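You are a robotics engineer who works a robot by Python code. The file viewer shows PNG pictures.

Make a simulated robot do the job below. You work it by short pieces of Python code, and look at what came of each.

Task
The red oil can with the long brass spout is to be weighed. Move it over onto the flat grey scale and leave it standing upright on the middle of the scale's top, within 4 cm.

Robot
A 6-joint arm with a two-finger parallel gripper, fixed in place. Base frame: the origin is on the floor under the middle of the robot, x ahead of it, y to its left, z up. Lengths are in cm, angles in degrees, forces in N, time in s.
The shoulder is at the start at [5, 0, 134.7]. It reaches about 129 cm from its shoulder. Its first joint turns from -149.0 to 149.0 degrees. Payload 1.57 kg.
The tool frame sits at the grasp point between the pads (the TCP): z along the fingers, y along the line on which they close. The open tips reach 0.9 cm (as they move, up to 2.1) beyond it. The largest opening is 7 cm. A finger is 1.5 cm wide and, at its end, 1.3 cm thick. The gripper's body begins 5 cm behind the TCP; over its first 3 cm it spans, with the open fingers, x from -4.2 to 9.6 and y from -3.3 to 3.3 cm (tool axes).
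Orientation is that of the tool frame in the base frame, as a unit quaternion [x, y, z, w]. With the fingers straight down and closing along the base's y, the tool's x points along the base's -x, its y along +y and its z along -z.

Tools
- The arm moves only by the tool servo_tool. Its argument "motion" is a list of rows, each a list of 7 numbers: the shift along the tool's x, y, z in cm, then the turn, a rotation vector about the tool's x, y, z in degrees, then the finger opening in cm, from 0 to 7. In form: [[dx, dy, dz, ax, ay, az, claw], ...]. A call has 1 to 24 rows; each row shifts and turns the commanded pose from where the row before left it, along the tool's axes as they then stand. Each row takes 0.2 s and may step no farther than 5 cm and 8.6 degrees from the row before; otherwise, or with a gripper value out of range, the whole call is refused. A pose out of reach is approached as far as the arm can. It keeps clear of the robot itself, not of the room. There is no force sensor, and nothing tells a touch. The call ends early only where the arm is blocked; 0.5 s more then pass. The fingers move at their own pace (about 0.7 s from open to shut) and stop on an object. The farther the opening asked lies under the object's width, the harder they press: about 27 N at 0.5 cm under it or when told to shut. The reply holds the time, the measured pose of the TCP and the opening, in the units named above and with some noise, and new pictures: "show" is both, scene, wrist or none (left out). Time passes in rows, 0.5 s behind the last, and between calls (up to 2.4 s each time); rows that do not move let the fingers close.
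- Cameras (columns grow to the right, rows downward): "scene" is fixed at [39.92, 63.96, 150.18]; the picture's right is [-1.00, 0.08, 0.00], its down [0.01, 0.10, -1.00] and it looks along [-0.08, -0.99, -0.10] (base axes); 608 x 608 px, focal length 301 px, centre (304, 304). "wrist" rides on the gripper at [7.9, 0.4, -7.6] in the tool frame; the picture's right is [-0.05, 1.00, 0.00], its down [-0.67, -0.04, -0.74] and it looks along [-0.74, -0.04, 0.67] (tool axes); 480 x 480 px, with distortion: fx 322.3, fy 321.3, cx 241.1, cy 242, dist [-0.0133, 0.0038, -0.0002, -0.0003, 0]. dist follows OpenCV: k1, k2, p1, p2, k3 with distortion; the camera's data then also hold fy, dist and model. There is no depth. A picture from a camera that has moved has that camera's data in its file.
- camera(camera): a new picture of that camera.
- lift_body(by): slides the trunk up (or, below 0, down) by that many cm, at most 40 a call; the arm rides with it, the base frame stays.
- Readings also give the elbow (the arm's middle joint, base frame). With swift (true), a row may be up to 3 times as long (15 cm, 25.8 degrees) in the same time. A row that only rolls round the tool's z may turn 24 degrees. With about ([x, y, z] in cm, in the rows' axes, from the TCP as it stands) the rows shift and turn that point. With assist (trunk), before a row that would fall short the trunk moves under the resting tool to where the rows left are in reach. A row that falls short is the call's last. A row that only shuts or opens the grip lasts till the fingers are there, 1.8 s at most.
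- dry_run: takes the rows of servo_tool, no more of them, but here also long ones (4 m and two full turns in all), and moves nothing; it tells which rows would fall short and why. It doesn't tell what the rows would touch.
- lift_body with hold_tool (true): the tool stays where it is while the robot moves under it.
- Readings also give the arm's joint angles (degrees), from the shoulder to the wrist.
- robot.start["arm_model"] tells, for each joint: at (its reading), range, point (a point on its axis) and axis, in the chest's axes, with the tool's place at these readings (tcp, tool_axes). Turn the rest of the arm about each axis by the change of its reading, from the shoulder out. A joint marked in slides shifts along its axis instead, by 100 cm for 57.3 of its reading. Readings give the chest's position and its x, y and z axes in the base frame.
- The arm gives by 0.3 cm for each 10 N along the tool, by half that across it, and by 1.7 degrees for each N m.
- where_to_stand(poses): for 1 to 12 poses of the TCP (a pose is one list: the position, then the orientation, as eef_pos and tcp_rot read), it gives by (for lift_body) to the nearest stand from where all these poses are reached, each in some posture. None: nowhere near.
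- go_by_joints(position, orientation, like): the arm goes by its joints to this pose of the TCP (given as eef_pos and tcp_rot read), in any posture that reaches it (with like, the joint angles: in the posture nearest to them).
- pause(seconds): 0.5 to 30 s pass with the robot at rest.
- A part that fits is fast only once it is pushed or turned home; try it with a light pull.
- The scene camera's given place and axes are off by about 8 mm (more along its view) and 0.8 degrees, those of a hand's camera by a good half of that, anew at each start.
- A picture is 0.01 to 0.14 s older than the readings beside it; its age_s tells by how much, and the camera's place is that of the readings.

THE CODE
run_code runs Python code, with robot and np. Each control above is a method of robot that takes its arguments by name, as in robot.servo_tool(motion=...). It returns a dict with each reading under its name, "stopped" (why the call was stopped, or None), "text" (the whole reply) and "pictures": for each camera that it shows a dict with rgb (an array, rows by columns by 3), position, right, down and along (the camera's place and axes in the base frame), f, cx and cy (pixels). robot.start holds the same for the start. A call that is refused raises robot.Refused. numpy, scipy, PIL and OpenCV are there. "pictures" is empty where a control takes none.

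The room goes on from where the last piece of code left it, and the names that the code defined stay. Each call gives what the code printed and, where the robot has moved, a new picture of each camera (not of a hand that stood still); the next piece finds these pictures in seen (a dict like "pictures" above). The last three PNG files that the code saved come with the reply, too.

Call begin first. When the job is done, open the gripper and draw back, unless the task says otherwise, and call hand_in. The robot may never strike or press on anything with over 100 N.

Request:
begin()

```text
The code runs in /workdir/runs/start0.
clock: 0.0
eef_pos: [33.09, -47.46, 116.31]
tcp_rot: [0.0, 1.0, 0.0, 0.001]
finger_gap: 6.96
joint angles: [59.3, 0.0, 2.1, 2.1, 0.0, -90.0, -59.3]
elbow: [27.93, -38.84, 134.8]
trunk travel left (down, up): [-84.2, 12.8]
chest position: [-0.1, 0.0, 134.68]
chest axes: [[1.0, -0.0002, 0.0002], [0.0002, 1.0, 0.0], [-0.0002, 0.0, 1.0]]
at 0 s; pictures: scene, wrist
```

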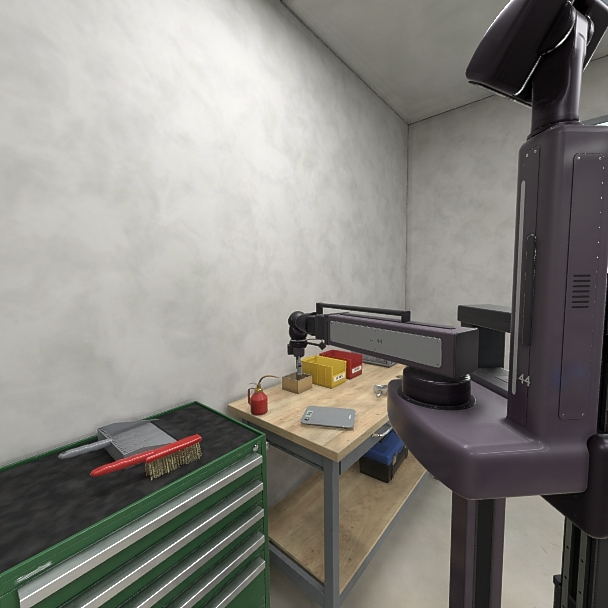

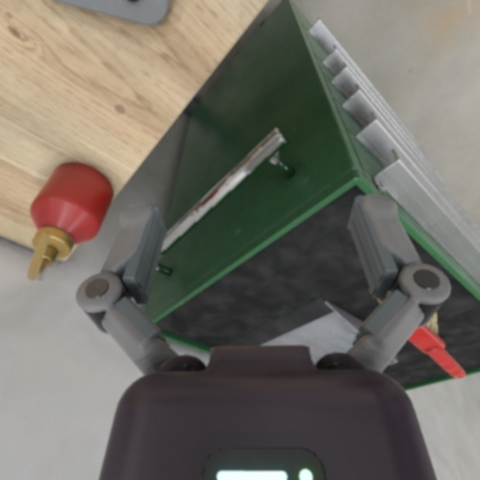

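```python
import pprint
from PIL import Image
s=robot.start
for k,v in s.items():
    if k!='pictures': print(k, v)
for k,p in s['pictures'].items():
    print(k,{a:b for a,b in p.items() if a!='rgb'})
im=Image.fromarray(s['pictures']['scene']['rgb'])
im.crop((210,290,420,480)).resize((1260,1140),Image.LANCZOS).save('c.png')
```

```text
stopped None
text clock: 0.0
eef_pos: [33.09, -47.46, 116.31]
tcp_rot: [0.0, 1.0, 0.0, 0.001]
finger_gap: 6.96
joint angles: [59.3, 0.0, 2.1, 2.1, 0.0, -90.0, -59.3]
elbow: [27.93, -38.84, 134.8]
trunk travel left (down, up): [-84.2, 12.8]
chest position: [-0.1, 0.0, 134.68]
chest axes: [[1.0, -0.0002, 0.0002], [0.0002, 1.0, 0.0], [-0.0002, 0.0, 1.0]]
clock 0.0
eef_pos [33.09, -47.46, 116.31]
tcp_rot [0.0, 1.0, 0.0, 0.001]
finger_gap 6.96
joint angles [59.3, 0.0, 2.1, 2.1, 0.0, -90.0, -59.3]
elbow [27.93, -38.84, 134.8]
trunk travel left (down, up) [-84.2, 12.8]
chest position [-0.1, 0.0, 134.68]
chest axes [[1.0, -0.0002, 0.0002], [0.0002, 1.0, 0.0], [-0.0002, 0.0, 1.0]]
arm_model {'at': [59.34, 0.01, 2.06, 2.06, 0.0, -90.0, -59.33], 'range': [[-147.0, 147.0], [0.0, 0.0], [0.0, 18.0], [0.0, 18.0], [-164.0, 164.0], [-115.0, 115.0], [-172.0, 172.0]], 'point': [[5.02, 0.0, -10.99], [5.02, 0.0, 0.01], [25.21, -34.06, 0.01], [28.06, -38.87, 0.01], [28.06, -38.87, 0.01], [33.16, -47.47, 0.01], [33.16, -47.47, -6.49]], 'axis': [[-0.0002, 0.0, -1.0], [0.0, 0.0, 0.0], [0.5099, -0.8603, 0.0], [0.5099, -0.8603, 0.0], [0.5099, -0.8603, 0.0], [-0.8602, -0.5099, 0.0002], [-0.0002, 0.0, -1.0]], 'slides': [False, False, True, True, False, False, False], 'tcp': [33.16, -47.47, -18.6], 'tool_axes': [[-1.0, 0.0003, 0.0002], [0.0002, 1.0, 0.0], [-0.0002, 0.0, -1.0]]}
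scene {'position': array([ 39.92,  63.96, 150.18]), 'right': array([-0.9969,  0.0791,  0.    ]), 'down': array([ 0.0078,  0.0978, -0.9952]), 'along': array([-0.0788, -0.992 , -0.0982]), 'f': 300.8, 'cx': 304.0, 'cy': 304.0, 'age_s': 0.049}
wrist {'position': array([ 25.29, -47.01, 123.79]), 'right': array([ 0.0532,  0.9986, -0.    ]), 'down': array([ 0.6665, -0.0355,  0.7447]), 'along': array([ 0.7436, -0.0397, -0.6674]), 'f': 322.3, 'cx': 241.1, 'cy': 242.0, 'fy': 321.3, 'dist': array([-0.0133,  0.0038, -0.0002, -0.0003,  0.    ]), 'model': 'radial', 'age_s': 0.035}
at 0 s; pictures: c.png
```

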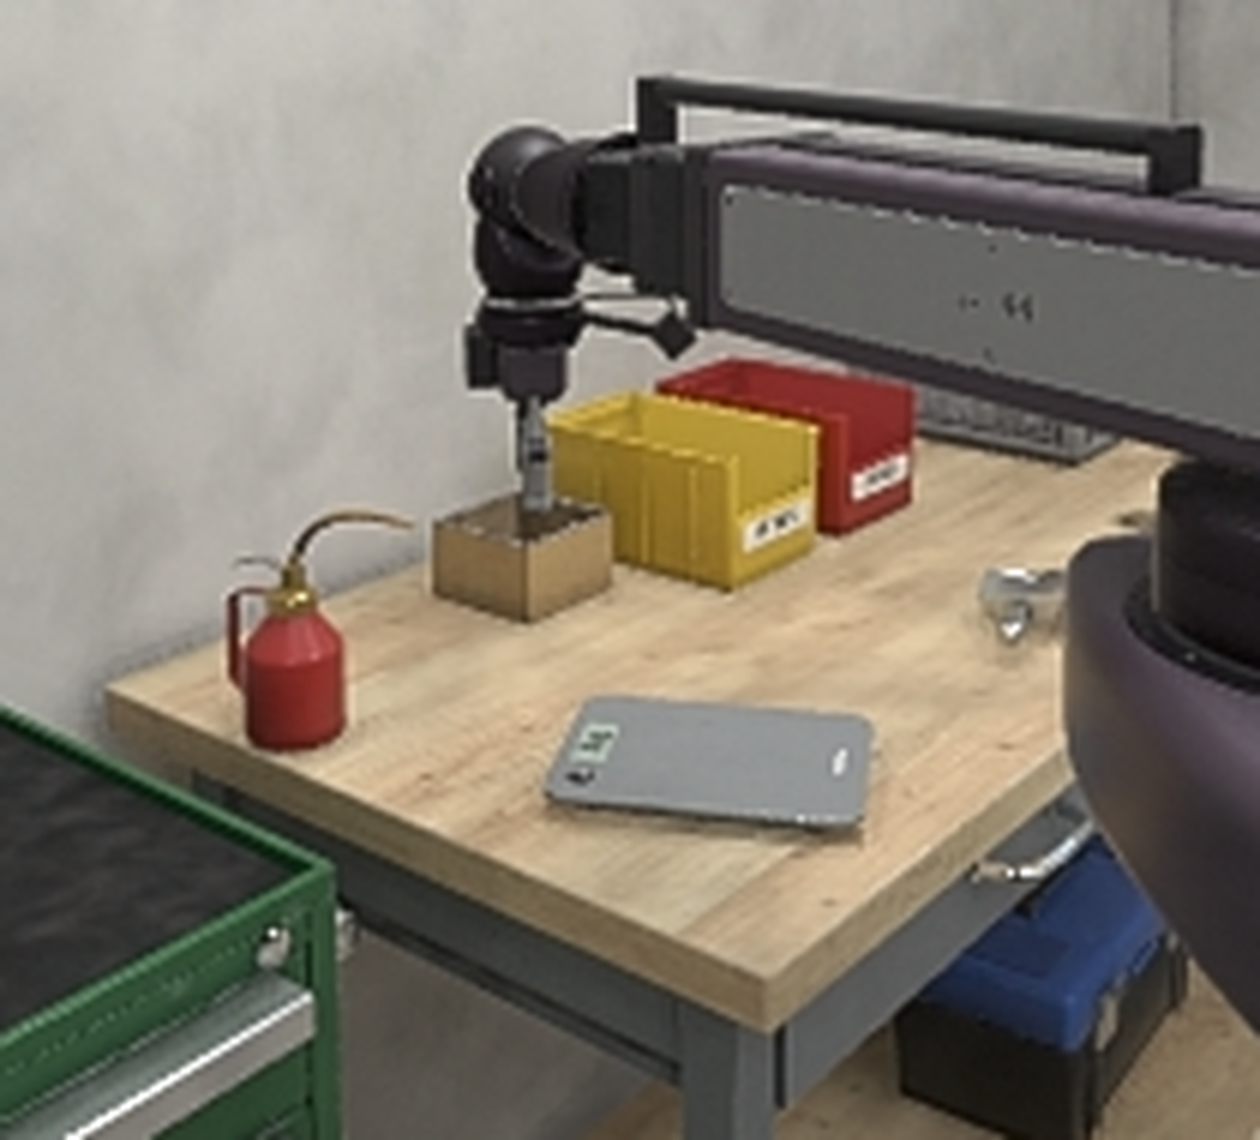

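```python
import cv2
from scipy.spatial.transform import Rotation as R
def ray(p,u,v):
    if 'dist' in p:
        K=np.array([[p['f'],0,p['cx']],[0,p['fy'],p['cy']],[0,0,1]])
        x,y=cv2.undistortPoints(np.array([[[u,v]]],float),K,np.array(p['dist']))[0,0]
    else:
        x,y=(u-p['cx'])/p['f'],(v-p['cy'])/p['f']
    d=np.array(p['along'])+x*np.array(p['right'])+y*np.array(p['down'])
    return np.array(p['position'],float),d/np.linalg.norm(d)
def tri(*rs):
    A=np.zeros((3,3));b=np.zeros(3)
    for o,d in rs:
        M=np.eye(3)-np.outer(d,d);A+=M;b+=M@o
    X=np.linalg.solve(A,b)
    return X.round(2),[round(float(np.linalg.norm(np.cross(X-o,d))),2) for o,d in rs]
def onz(p,u,v,z):
    o,d=ray(p,u,v);return (o+d*(z-o[2])/d[2]).round(2)
def proj(p,X):
    X=np.atleast_2d(np.array(X,float))-p['position']
    c=np.stack([X@p['right'],X@p['down'],X@p['along']],1)
    if 'dist' in p:
        K=np.array([[p['f'],0,p['cx']],[0,p['fy'],p['cy']],[0,0,1]])
        return cv2.projectPoints(c,np.zeros(3),np.zeros(3),K,np.array(p['dist']))[0][:,0]
    return c[:,:2]/c[:,2:]*p['f']+[p['cx'],p['cy']]
S0=s['pictures']['scene'];W0=s['pictures']['wrist']
print('cap',tri(ray(S0,210+292/6,290+595/6),ray(W0,53,243)))
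print('body',tri(ray(S0,210+295/6,290+690/6),ray(W0,77,193)))
print('tcp',proj(S0,s['eef_pos']))
Image.fromarray(W0['rgb']).resize((1200,1200),Image.LANCZOS).save('c.png')
```

```text
cap (array([ 50.41, -69.13,  99.22]), [0.92, 0.92])
body (array([ 50.19, -69.24,  91.31]), [0.53, 0.53])
tcp [[298.72911158 363.84103328]]
at 0 s; pictures: c.png
```

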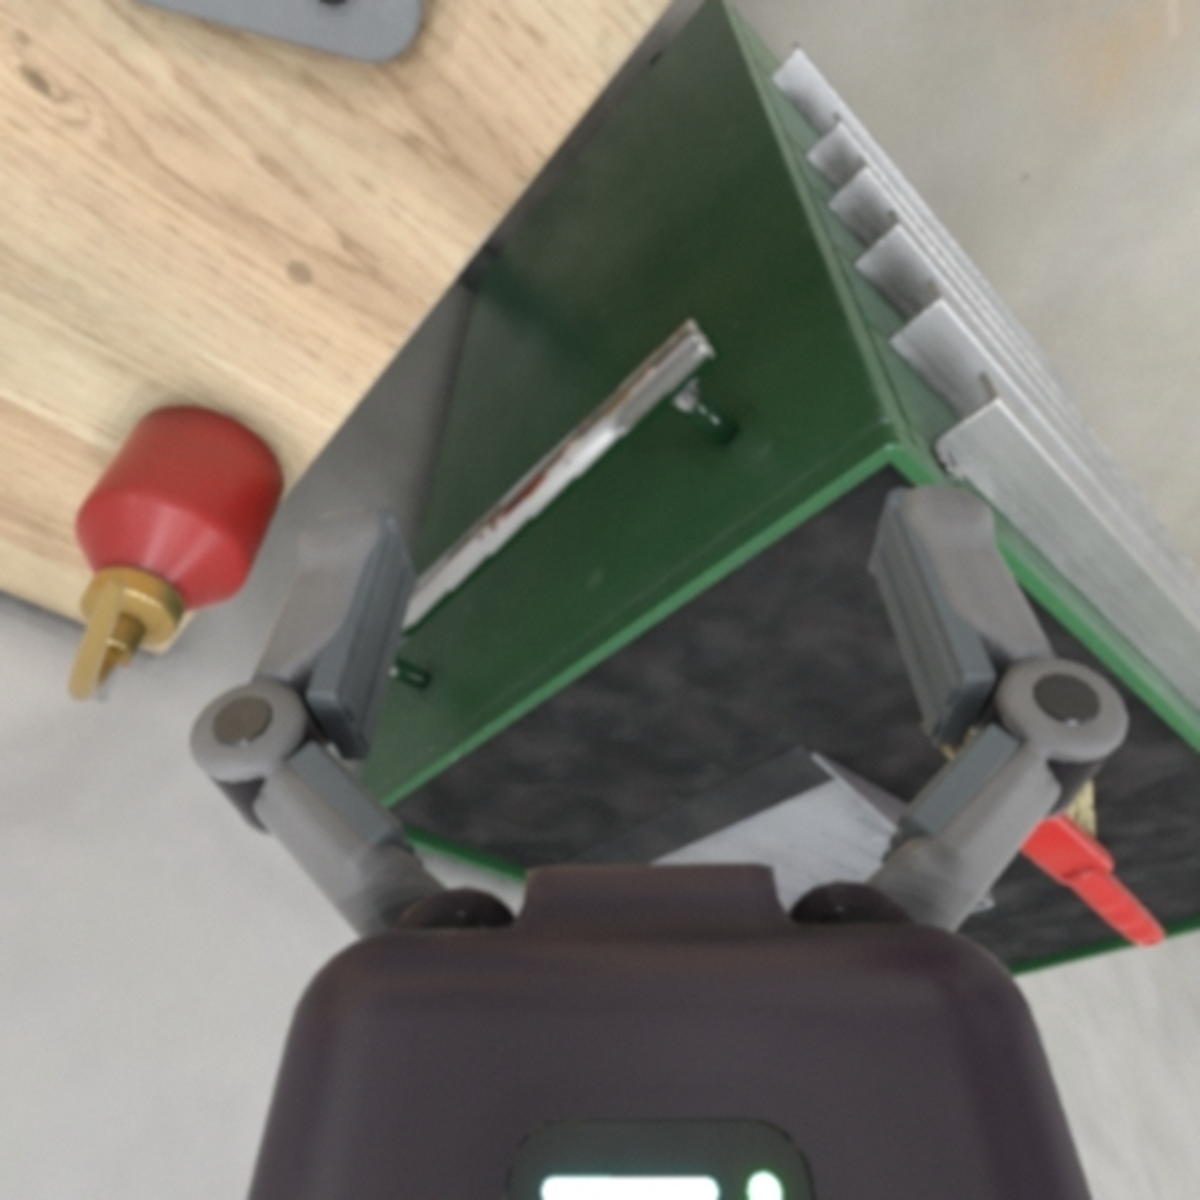

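```python
def sc(x,y): return 210+x/6-0.5,290+y/6-0.5
for z in (86,87,88):
    print(z,'can front bottom',onz(S0,*sc(295,750),z),'corner',onz(S0,*sc(765,980),z),'far corner',onz(S0,*sc(107,688),z))
    print('   scale',[onz(S0,*sc(*q),z+2) for q in [(540,800),(870,825),(875,715),(590,695)]])
    print('   wrist table edge',onz(W0,670/2.5,0,z),onz(W0,290/2.5,490/2.5,z),onz(W0,160/2.5,655/2.5,z),onz(W0,0,590/2.5,z),'scale corner',onz(W0,410/2.5,60/2.5,z+2))
print(tri(ray(S0,*sc(107,688)),ray(W0,160/2.5,655/2.5)))
print(tri(ray(S0,*sc(330,865)),ray(W0,895/2.5,450/2.5)))
Image.fromarray(S0['rgb']).crop((270,260,608,608)).resize((1014,1044),Image.LANCZOS).save('c.png')
```

```text
86 can front bottom [ 50.2  -69.99  86.  ] corner [ 19.89 -37.64  86.  ] far corner [ 66.49 -82.39  86.  ]
   scale [array([ 32.23, -56.83,  88.  ]), array([ 10.01, -51.59,  88.  ]), array([  5.48, -68.16,  88.  ]), array([ 27.17, -73.47,  88.  ])]
   wrist table edge [ 32.75 -44.82  86.  ] [ 55.91 -67.65  86.  ] [ 71.3  -83.07  86.  ] [ 63.63 -90.84  86.  ] scale corner [ 33.7  -54.79  88.  ]
87 can front bottom [ 50.04 -67.91  87.  ] corner [ 20.2  -36.05  87.  ] far corner [ 66.08 -80.11  87.  ]
   scale [array([ 32.35, -54.89,  89.  ]), array([ 10.49, -49.73,  89.  ]), array([  6.03, -66.04,  89.  ]), array([ 27.38, -71.26,  89.  ])]
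   wrist table edge [ 32.55 -44.88  87.  ] [ 55.1  -67.11  87.  ] [ 70.09 -82.12  87.  ] [ 62.61 -89.68  87.  ] scale corner [ 33.46 -54.57  89.  ]
88 can front bottom [ 49.88 -65.82  88.  ] corner [ 20.52 -34.47  88.  ] far corner [ 65.67 -77.82  88.  ]
   scale [array([ 32.47, -52.95,  90.  ]), array([ 10.97, -47.87,  90.  ]), array([  6.59, -63.91,  90.  ]), array([ 27.58, -69.05,  90.  ])]
   wrist table edge [ 32.35 -44.94  88.  ] [ 54.29 -66.56  88.  ] [ 68.87 -81.16  88.  ] [ 61.6  -88.52  88.  ] scale corner [ 33.23 -54.36  90.  ]
(array([ 66.45, -79.37,  88.49]), [1.22, 1.22])
(array([ 46.22, -35.66,  95.94]), [0.68, 0.68])
at 0 s; pictures: c.png
```

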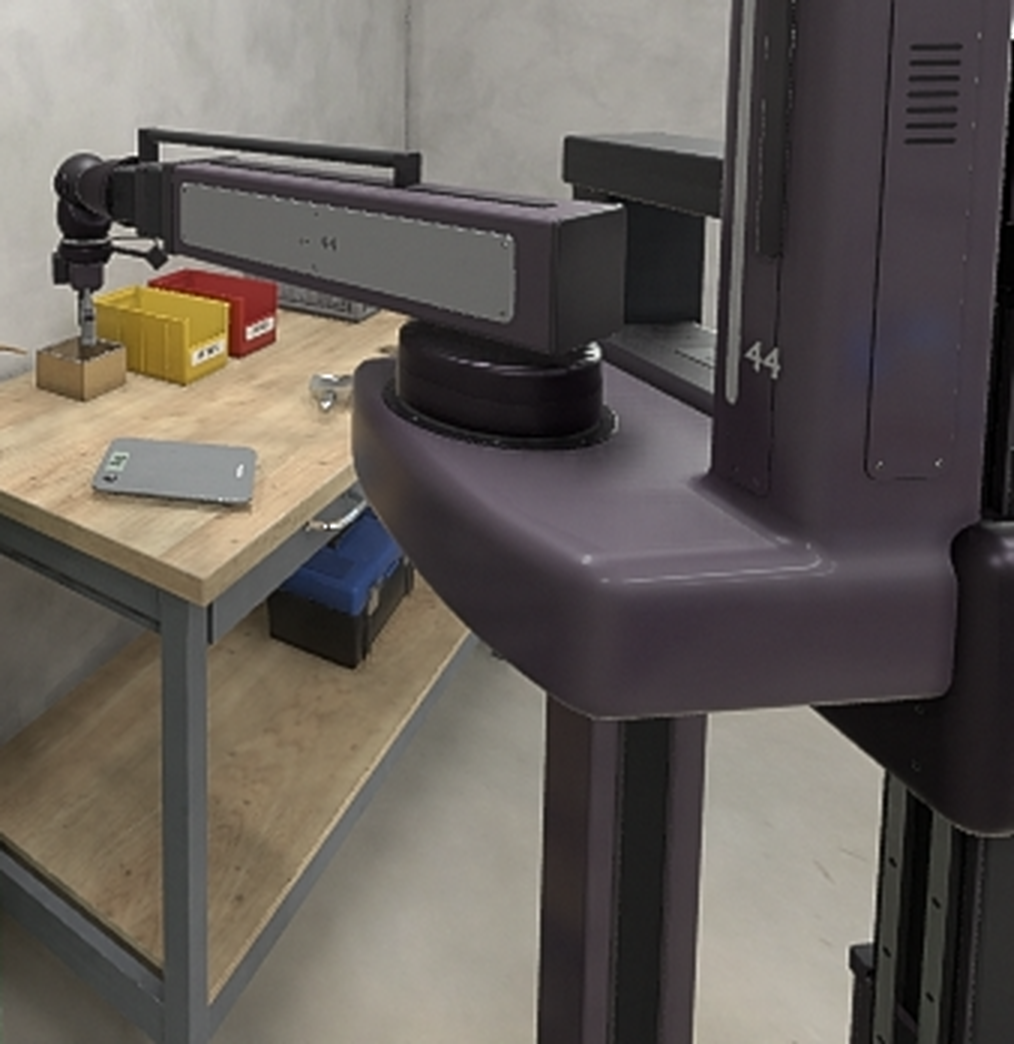

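```python
state={'r':robot.start}
def cur():
    r=state['r'];return np.array(r['eef_pos'],float),R.from_quat(r['tcp_rot'])
def Rdown(phi,tilt=0):
    # phi: azimuth of the camera's look; tilt: fingers lean toward phi
    return R.from_euler('z',phi,degrees=True)*R.from_euler('y',-tilt,degrees=True)*R.from_quat([0,1,0,0])
def rows_to(p0,R0,p1,R1,g,step=3.0,astep=6.0):
    p1=np.array(p1,float)
    rv=(R0.inv()*R1).as_rotvec()
    n=int(max(1,np.ceil(np.linalg.norm(p1-p0)/step),np.ceil(np.degrees(np.linalg.norm(rv))/astep)))
    rows=[];Rc=R0
    for i in range(n):
        rows.append([float(x) for x in list(Rc.inv().apply((p1-p0)/n))+list(np.degrees(rv/n))+[g]])
        Rc=Rc*R.from_rotvec(rv/n)
    return rows
def rep(r):
    print('t',r['clock'],'pos',r['eef_pos'],'rot',r['tcp_rot'],'gap',r['finger_gap'],'j',r['joint angles'],'chest',r['chest position'],'stopped',r['stopped'])
def move(p1,R1,g,step=3.0,astep=6.0,show='both',**kw):
    p0,R0=cur()
    rows=rows_to(p0,R0,p1,R1,g,step,astep)
    for i in range(0,len(rows),24):
        last=i+24>=len(rows)
        r=robot.servo_tool(motion=rows[i:i+24],show=show if last else 'none',**kw)
        state['r']=r
        if r['stopped']: print(r['text']);break
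    rep(r);return r
def dry(p1,R1,g=7):
    p0,R0=cur()
    r=robot.dry_run(motion=rows_to(p0,R0,p1,R1,g,10,20));print(r['text'])
dry([34,-72,117],Rdown(10))
dry([36,-82,117],Rdown(42))
dry([36,-82,110],Rdown(42))
```

```text
would fall short: row 1, 2, 3 (row 1: the arm can't take that pose from this posture; short by 3.1 cm and 1.0 degrees; no clear posture reaches the last pose from here; it does with the tool turned by [-15.0, -3.0, 0.0] degrees about the base axes; with assist the robot looks for a place from which the rows are in reach)
would fall short: row 1, 2, 3, 4 (row 1: the arm can't take that pose from this posture; short by 1.1 cm and 1.0 degrees; no clear posture reaches the last pose from here; it does with the tool turned by [-11.0, -10.0, 0.0] degrees about the base axes; with assist the robot looks for a place from which the rows are in reach)
would fall short: row 1, 2, 3, 4 (row 1: the arm can't take that pose from this posture; short by 7.7 cm and 9.0 degrees; no clear posture reaches the last pose from here; with assist the robot looks for a place from which the rows are in reach)
at 0 s; pictures: scene, wrist
```

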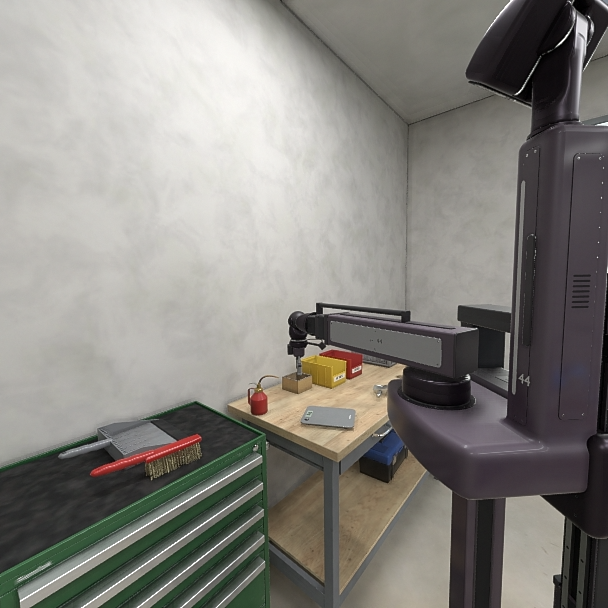

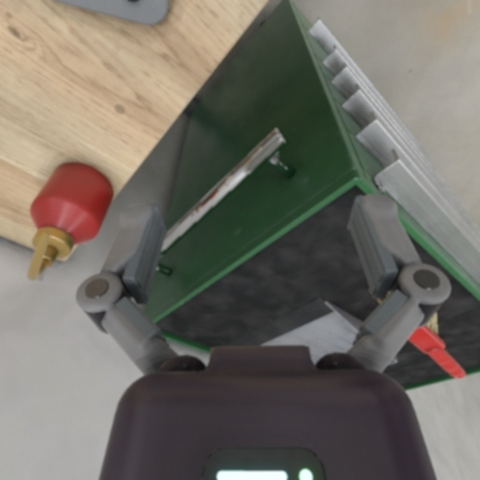

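```python
dry([34,-72,116.3],Rdown(10))
dry([36,-82,116.3],Rdown(42))
dry([33.09,-47.46,113.3],Rdown(0))
dry([33.09,-47.46,119.3],Rdown(0))
print(robot.where_to_stand(poses=[[34,-72,116.3]+list(Rdown(10).as_quat())])['text'])
print(robot.where_to_stand(poses=[[50,-69,99]+list(Rdown(-57,60).as_quat())])['text'])
```

```text
every row is in reach
every row is in reach
would fall short: row 1 (row 1: the arm can't take that pose from this posture; short by 2.9 cm and 0.0 degrees; no clear posture reaches the last pose from here; with assist the robot looks for a place from which the rows are in reach)
would fall short: row 1 (row 1: the arm can't take that pose from this posture; short by 3.1 cm and 0.0 degrees; no clear posture reaches the last pose from here; with assist the robot looks for a place from which the rows are in reach)
by: None
by: None
at 0 s; pictures: scene, wrist
```

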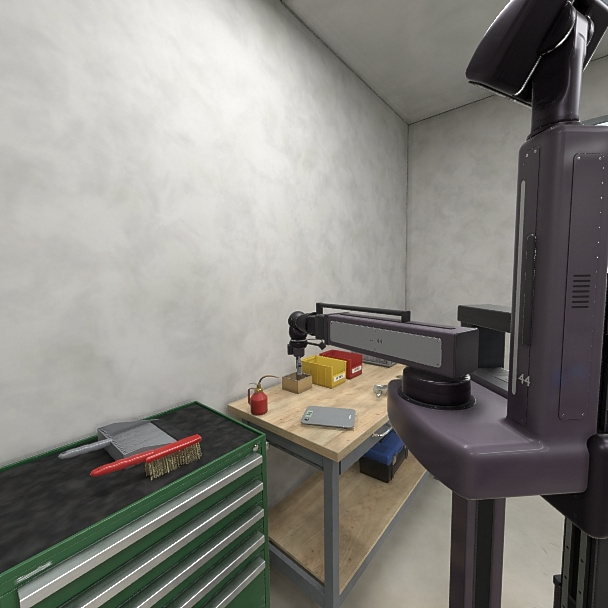

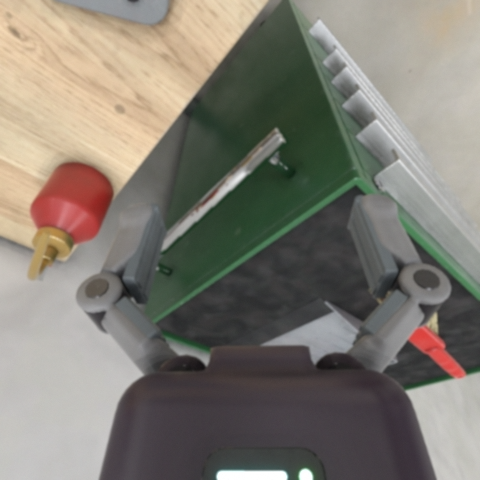

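```python
L=18.55
def rows_w(p0,R0,xy,R1,g,step=3.0,astep=6.0):
    # wrist centre stays at its height; xy is the TCP's target
    w0=p0-R0.apply([0,0,L]); d1=R1.apply([0,0,L])
    w1=np.array([xy[0]-d1[0],xy[1]-d1[1],w0[2]])
    rv=(R0.inv()*R1).as_rotvec()
    n=int(max(1,np.ceil(np.linalg.norm(w1+d1-p0)/step),np.ceil(np.degrees(np.linalg.norm(rv))/astep)))
    rows=[];Rc=R0;pc=p0
    for i in range(1,n+1):
        Rn=R0*R.from_rotvec(rv*i/n); pn=w0+(w1-w0)*i/n+Rn.apply([0,0,L])
        rows.append([float(x) for x in list(Rc.inv().apply(pn-pc))+list(np.degrees(rv/n))+[g]])
        Rc,pc=Rn,pn
    return rows
def mv(xy,R1,g,step=3.0,astep=6.0,show='both',dry=False,**kw):
    p0,R0=cur()
    rows=rows_w(p0,R0,xy,R1,g,step,astep)
    if dry:
        print(robot.dry_run(motion=rows[:24])['text']);return
    for i in range(0,len(rows),24):
        last=i+24>=len(rows)
        r=robot.servo_tool(motion=rows[i:i+24],show=show if last else 'none',**kw)
        state['r']=r
        if r['stopped']: print(r['text']);break
    rep(r);return r
def lift(by):
    r=robot.lift_body(by=by);state['r']=r;rep(r);return r
def big(p,name='c.png',box=None,k=2.5,flip=False):
    im=Image.fromarray(p['rgb'])
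    if box: im=im.crop(box)
    im=im.resize((int(im.width*k),int(im.height*k)),Image.LANCZOS)
    if flip: im=im.rotate(180)
    im.save(name)
V={}
r=mv([28,-62],Rdown(-10),7);V['a']=r['pictures']
r=mv([36,-80],Rdown(38),7);V['b']=r['pictures']
big(V['a']['wrist'],'a.png');big(V['b']['wrist'],'b.png')
```

```text
t 1.8 pos [28.07, -61.9, 116.17] rot [0.084, 0.997, 0.0, 0.0] gap 6.96 j [69.6, 0.0, 5.2, 5.2, 0.0, -90.1, -60.0] chest [-0.1, 0.03, 134.68] stopped None
t 3.9 pos [36.0, -80.14, 116.1] rot [-0.322, 0.947, 0.003, -0.002] gap 6.96 j [68.8, 0.0, 10.9, 10.9, -0.2, -90.3, -106.5] chest [-0.1, 0.0, 134.68] stopped None
at 4 s; pictures: scene, wrist, a.png, b.png
```

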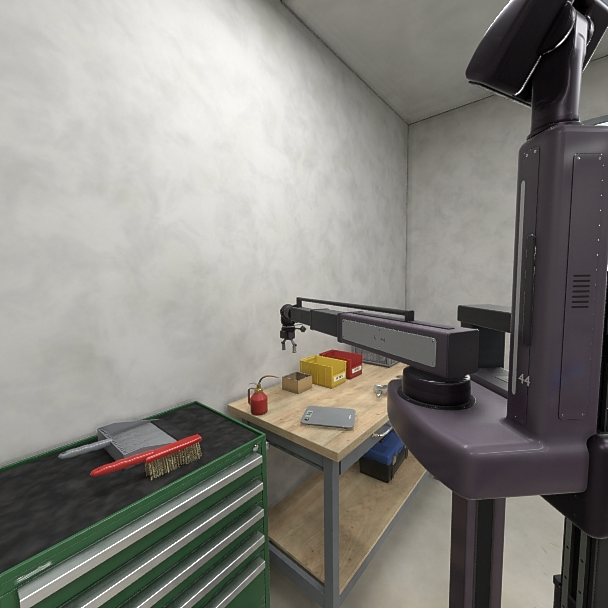

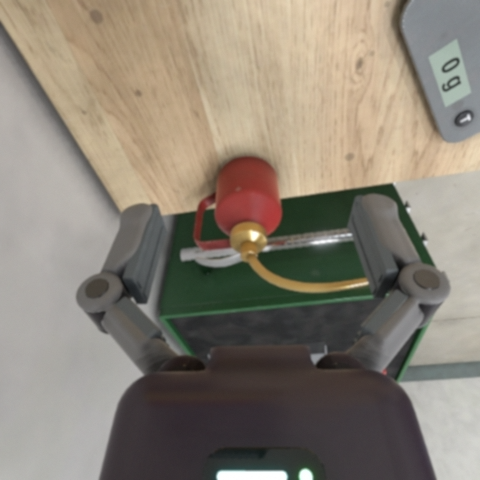

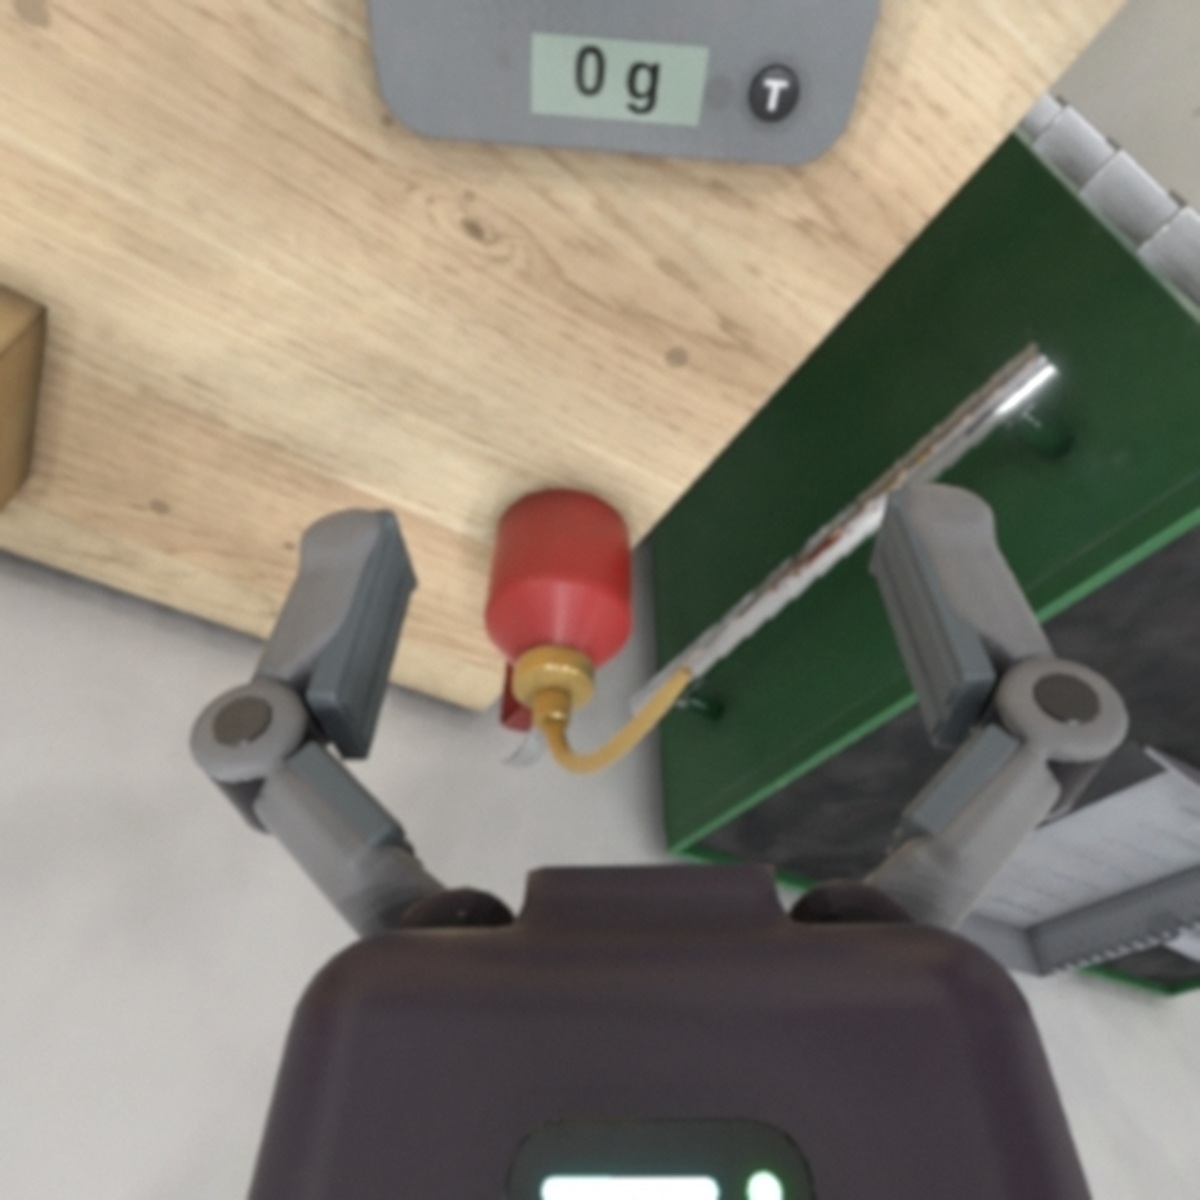

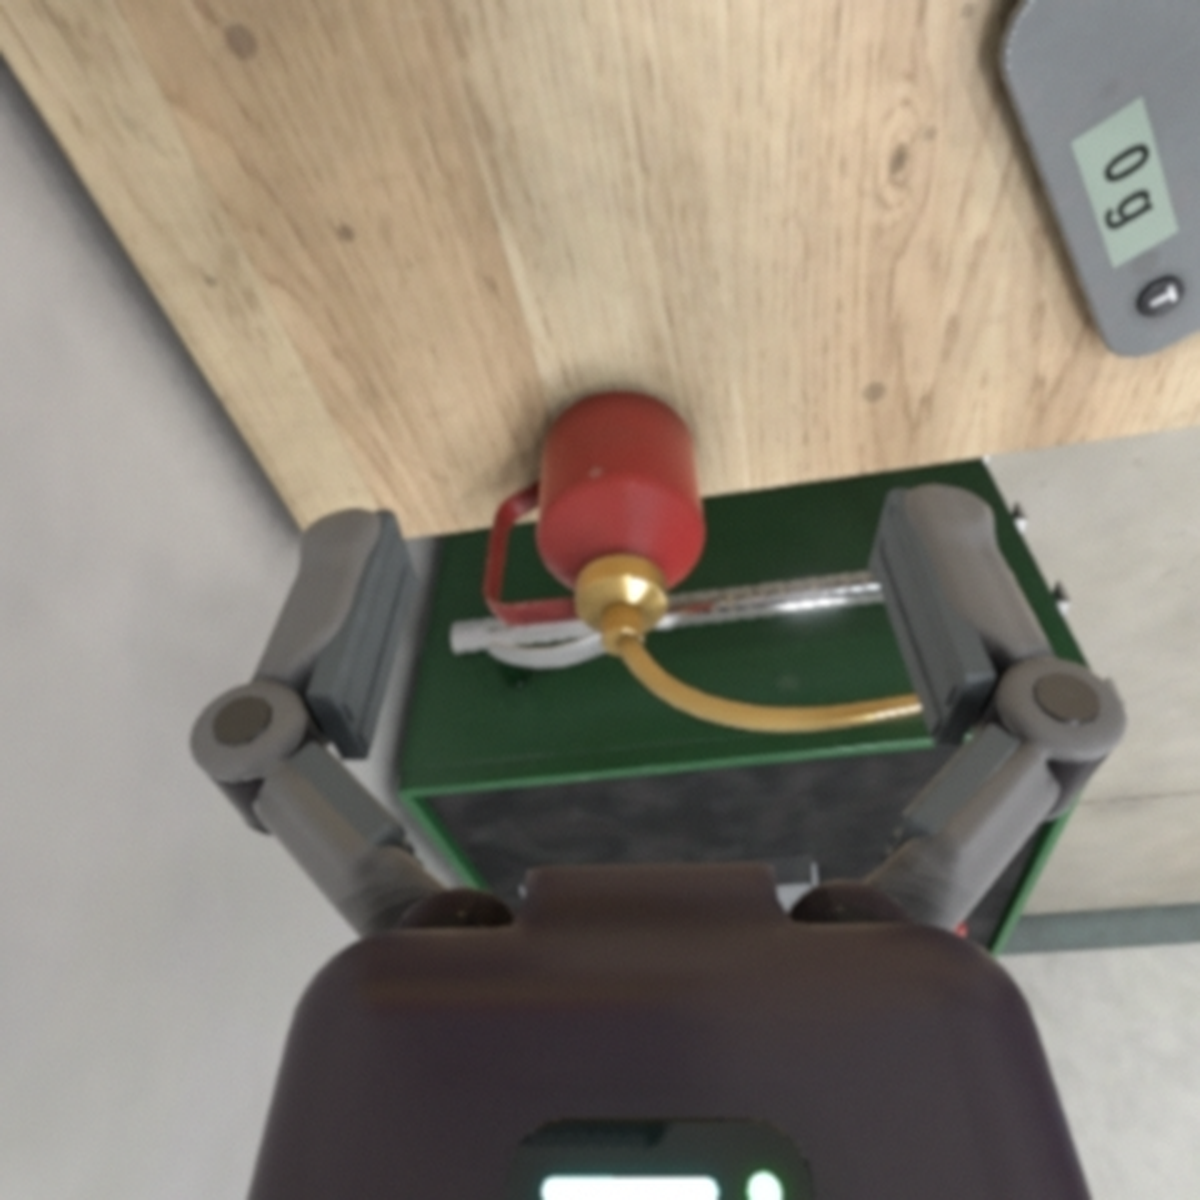

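```python
A=V['a']['wrist'];B=V['b']['wrist']
def rb(p,x,y,k=2.5): return ray(p,(x+.5)/k-.5,(y+.5)/k-.5)
print('knot1',tri(rb(W0,299,271),rb(A,677,356),rb(B,874,391)))
print('knot2',tri(rb(W0,35,78),rb(A,475,229),rb(B,899,157)))
print('knot3',tri(rb(A,159,506),rb(B,345,233)))
print('T',tri(rb(A,774,94),rb(B,1160,296)))
print('disp',tri(rb(A,532,113),rb(B,1072,142)),tri(rb(A,698,125),rb(B,1115,266)),tri(rb(A,533,33),rb(B,1143,98)),tri(rb(A,709,46),rb(B,1179,230)))
print('collar',tri(rb(W0,132,607),rb(A,554,680),rb(B,621,597)))
print('stem top',tri(rb(A,551,712),rb(B,624,640)))
print('spout tip',tri(rb(W0,113,585),rb(A,688,670)), tri(ray(S0,*sc(413,524)),rb(A,688,670)))
print('shoulder',tri(rb(W0,165,540),rb(A,559,612),rb(B,621,530)))
print('handle corner',tri(rb(A,516,722),rb(B,497,610)))
print('lever tip',tri(rb(A,514,760),rb(B,487,648)))
```

```text
knot1 (array([ 40.53, -61.09,  90.05]), [0.2, 0.28, 0.31])
knot2 (array([ 32.87, -68.38,  89.95]), [0.21, 0.31, 0.42])
knot3 (array([ 41.67, -85.38,  96.51]), [2.09, 2.09])
T (array([ 29.88, -56.47,  92.5 ]), [0.27, 0.27])
disp (array([ 28.64, -64.73,  92.32]), [0.3, 0.3]) (array([ 30.27, -59.14,  92.41]), [0.29, 0.29]) (array([ 26.4 , -64.02,  92.35]), [0.28, 0.28]) (array([ 28.03, -58.45,  92.4 ]), [0.27, 0.27])
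collar (array([ 50.5 , -69.31, 100.26]), [0.15, 0.24, 0.19])
stem top (array([ 50.14, -69.35, 102.68]), [0.05, 0.05])
spout tip (array([ 41.38, -62.05, 107.9 ]), [0.02, 0.02]) (array([ 41.38, -61.9 , 107.04]), [0.73, 0.73])
shoulder (array([ 50.38, -69.26,  96.04]), [0.09, 0.16, 0.17])
handle corner (array([ 55.07, -72.9 ,  99.36]), [0.09, 0.09])
lever tip (array([ 55.48, -73.  , 101.42]), [0.13, 0.13])
at 4 s; pictures: none, as the robot has not moved
```

```python
C=np.array([50.4,-69.3]);sd=np.array([-9.0,7.25]);sd/=np.linalg.norm(sd)
def plane_img(p,C,sd,rr=(-9,14),zz=(88,111),k=50):
    rs=np.arange(rr[0],rr[1],1/k);zs=np.arange(zz[1],zz[0],-1/k)
    RR,ZZ=np.meshgrid(rs,zs)
    X=np.stack([C[0]+RR*sd[0],C[1]+RR*sd[1],ZZ],-1).reshape(-1,3)
    uv=proj(p,X).reshape(*RR.shape,2).astype(np.float32)
    im=cv2.remap(p['rgb'],uv[...,0],uv[...,1],cv2.INTER_CUBIC).copy()
    for r_ in range(int(np.ceil(rr[0])),int(rr[1])+1):
        x=int((r_-rr[0])*k);cv2.line(im,(x,0),(x,im.shape[0]),(0,255,255) if r_==0 else (90,90,200),1);cv2.putText(im,str(r_),(x+2,14),0,.5,(0,0,255),1)
    for z in range(int(np.ceil(zz[0])),int(zz[1])+1):
        y=int((zz[1]-z)*k);cv2.line(im,(0,y),(im.shape[1],y),(90,90,200),1);cv2.putText(im,str(z),(2,y-2),0,.5,(0,0,255),1)
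    return im
r=robot.lift_body(by=-4);state['r']=r;rep(r)
r=mv([37,-81],Rdown(45,12),7);V['c']=r['pictures']
Image.fromarray(plane_img(B,C,sd)).save('a.png')
Image.fromarray(plane_img(V['c']['wrist'],C,sd)).save('b.png')
big(V['c']['wrist'],'c.png')
```

```text
t 4.8 pos [35.89, -80.21, 112.1] rot [-0.321, 0.947, 0.002, -0.002] gap 6.96 j [68.8, 0.0, 10.9, 10.9, -0.2, -90.2, -106.3] chest [-0.11, 0.03, 130.7] stopped None
t 5.8 pos [37.02, -80.96, 112.58] rot [-0.384, 0.917, 0.038, 0.1] gap 6.96 j [70.8, 0.0, 11.7, 11.7, 11.1, -95.1, -115.7] chest [-0.15, 0.03, 130.73] stopped None
at 6 s; pictures: scene, wrist, a.png, b.png, c.png
```

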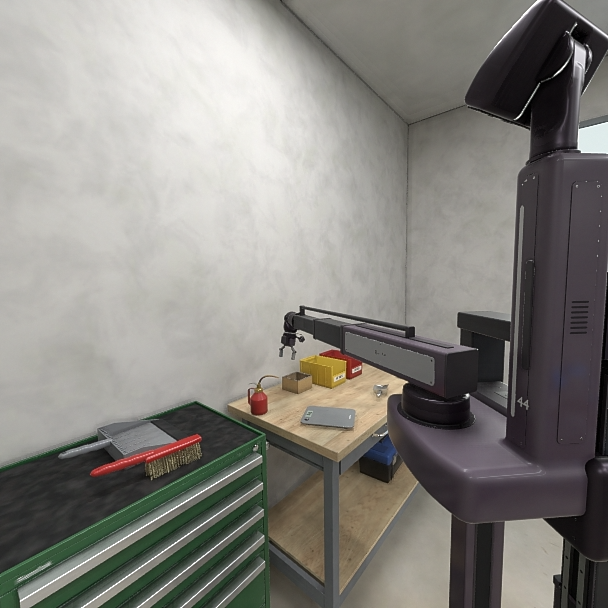

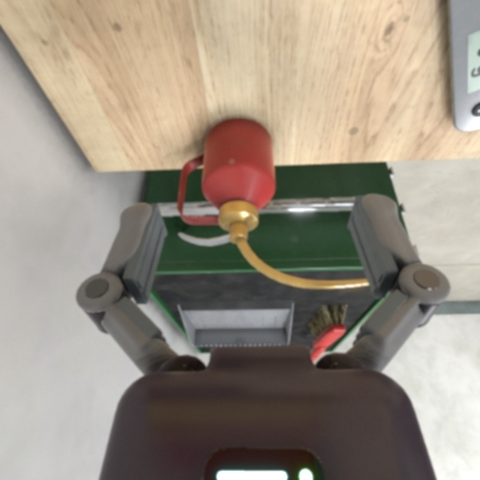

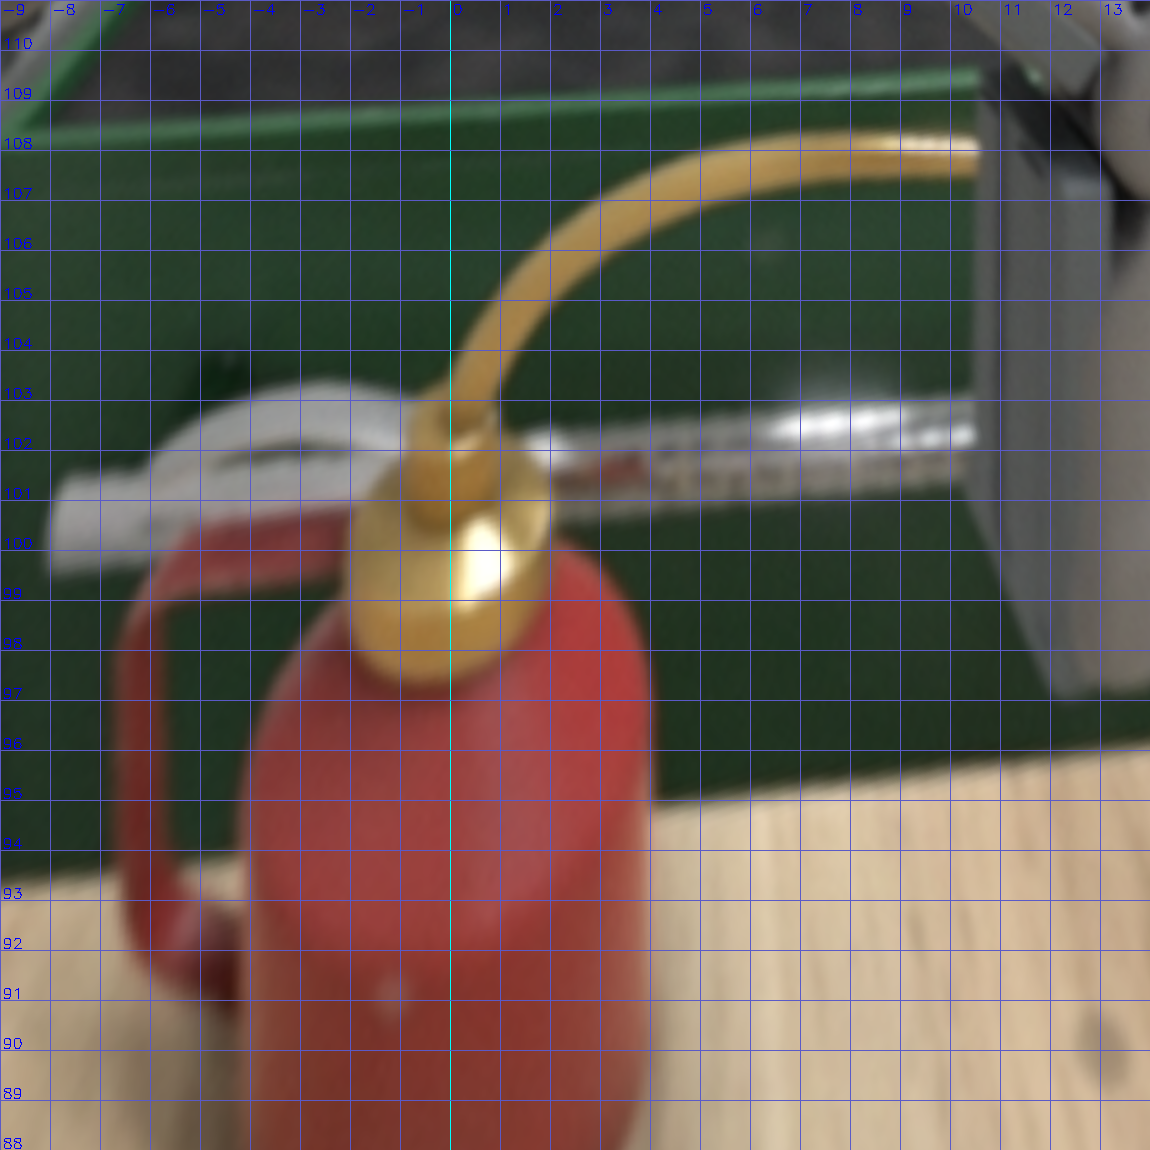

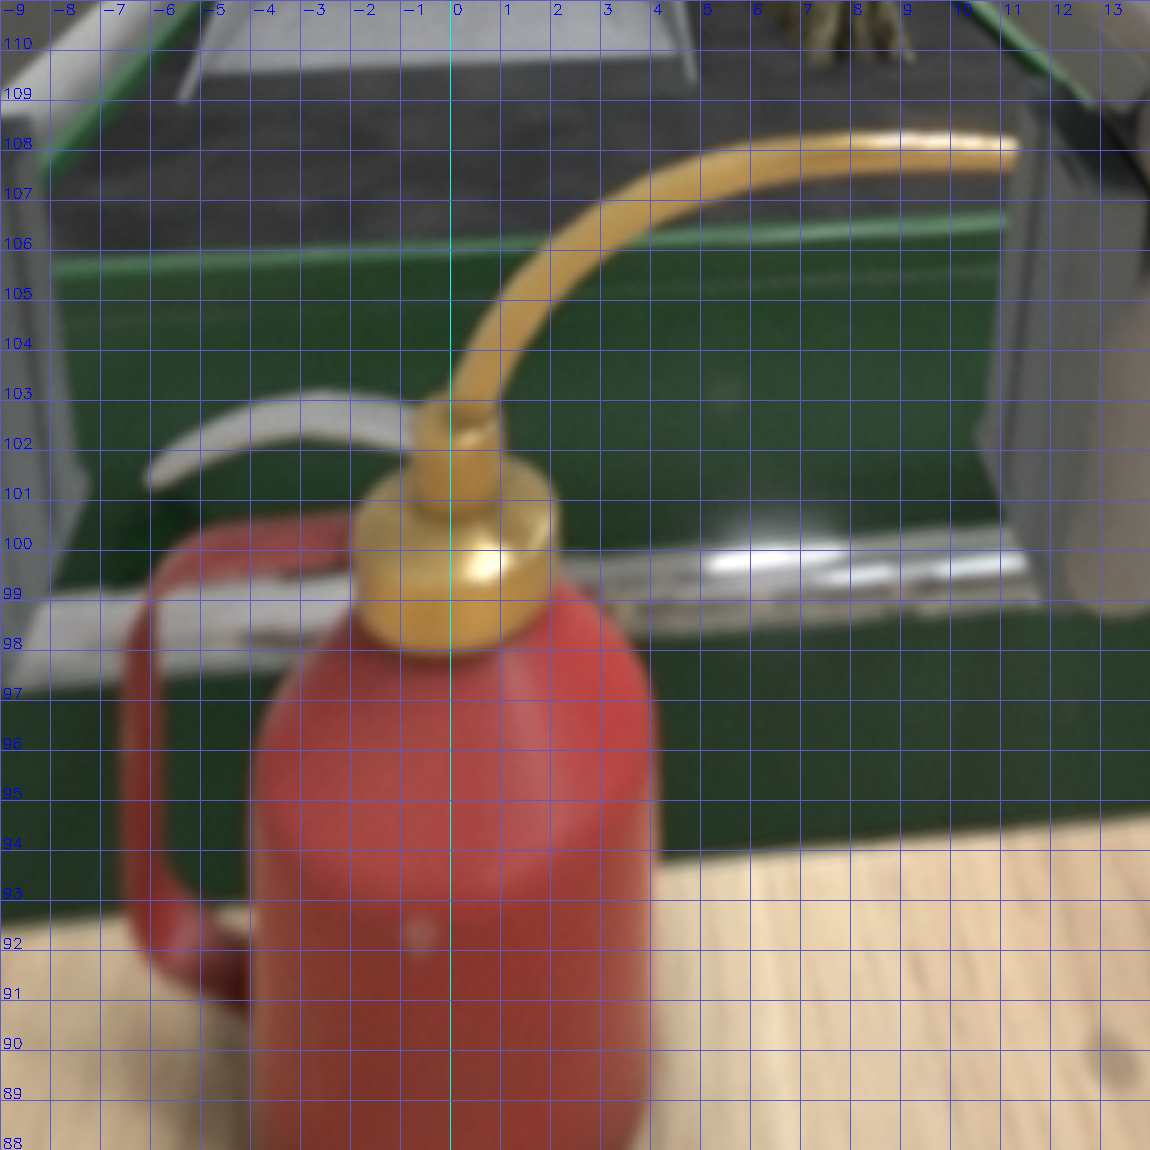

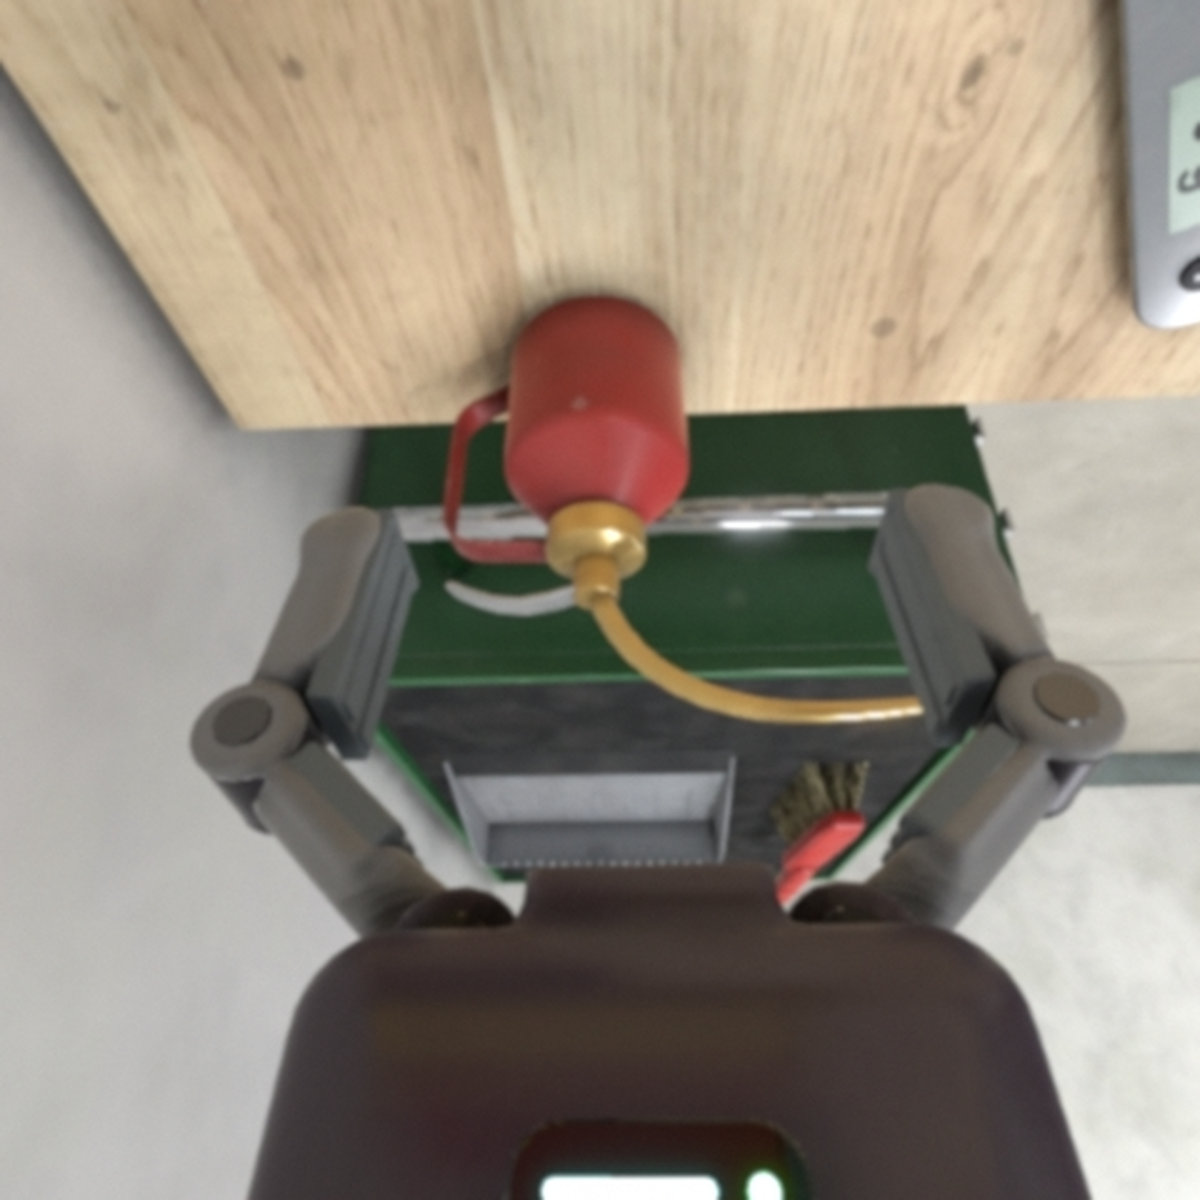

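```python
lift(6)
r=mv([25,-62],Rdown(-30),7,show='none')
r=mv([22,-58],Rdown(-105),7);V['d']=r['pictures']
r=mv([22,-61],Rdown(-182),7);V['e']=r['pictures']
big(V['d']['wrist'],'a.png');big(V['e']['wrist'],'b.png')
big(V['e']['scene'],'c.png',(270,280,420,440),7)
```

```text
t 7.0 pos [36.95, -80.97, 118.59] rot [-0.382, 0.918, 0.038, 0.097] gap 6.96 j [70.7, 0.0, 11.6, 11.6, 10.9, -95.0, -115.5] chest [-0.12, -0.02, 136.71] stopped None
t 10.4 pos [25.14, -62.19, 117.99] rot [0.258, 0.966, -0.001, -0.001] gap 6.96 j [72.0, 0.0, 4.9, 4.9, -0.1, -90.0, -41.9] chest [-0.01, -0.01, 136.79] stopped None
t 13.4 pos [21.96, -57.81, 118.1] rot [0.795, 0.607, -0.001, 0.002] gap 6.96 j [73.6, 0.0, 3.5, 3.5, -0.1, -89.8, 31.7] chest [-0.02, 0.01, 136.79] stopped None
t 16.4 pos [22.05, -61.04, 118.09] rot [1.0, -0.017, 0.0, -0.003] gap 6.96 j [74.5, 0.0, 4.4, 4.4, 0.1, -90.4, 107.5] chest [-0.01, 0.0, 136.79] stopped None
at 16 s; pictures: scene, wrist, a.png, b.png, c.png
```

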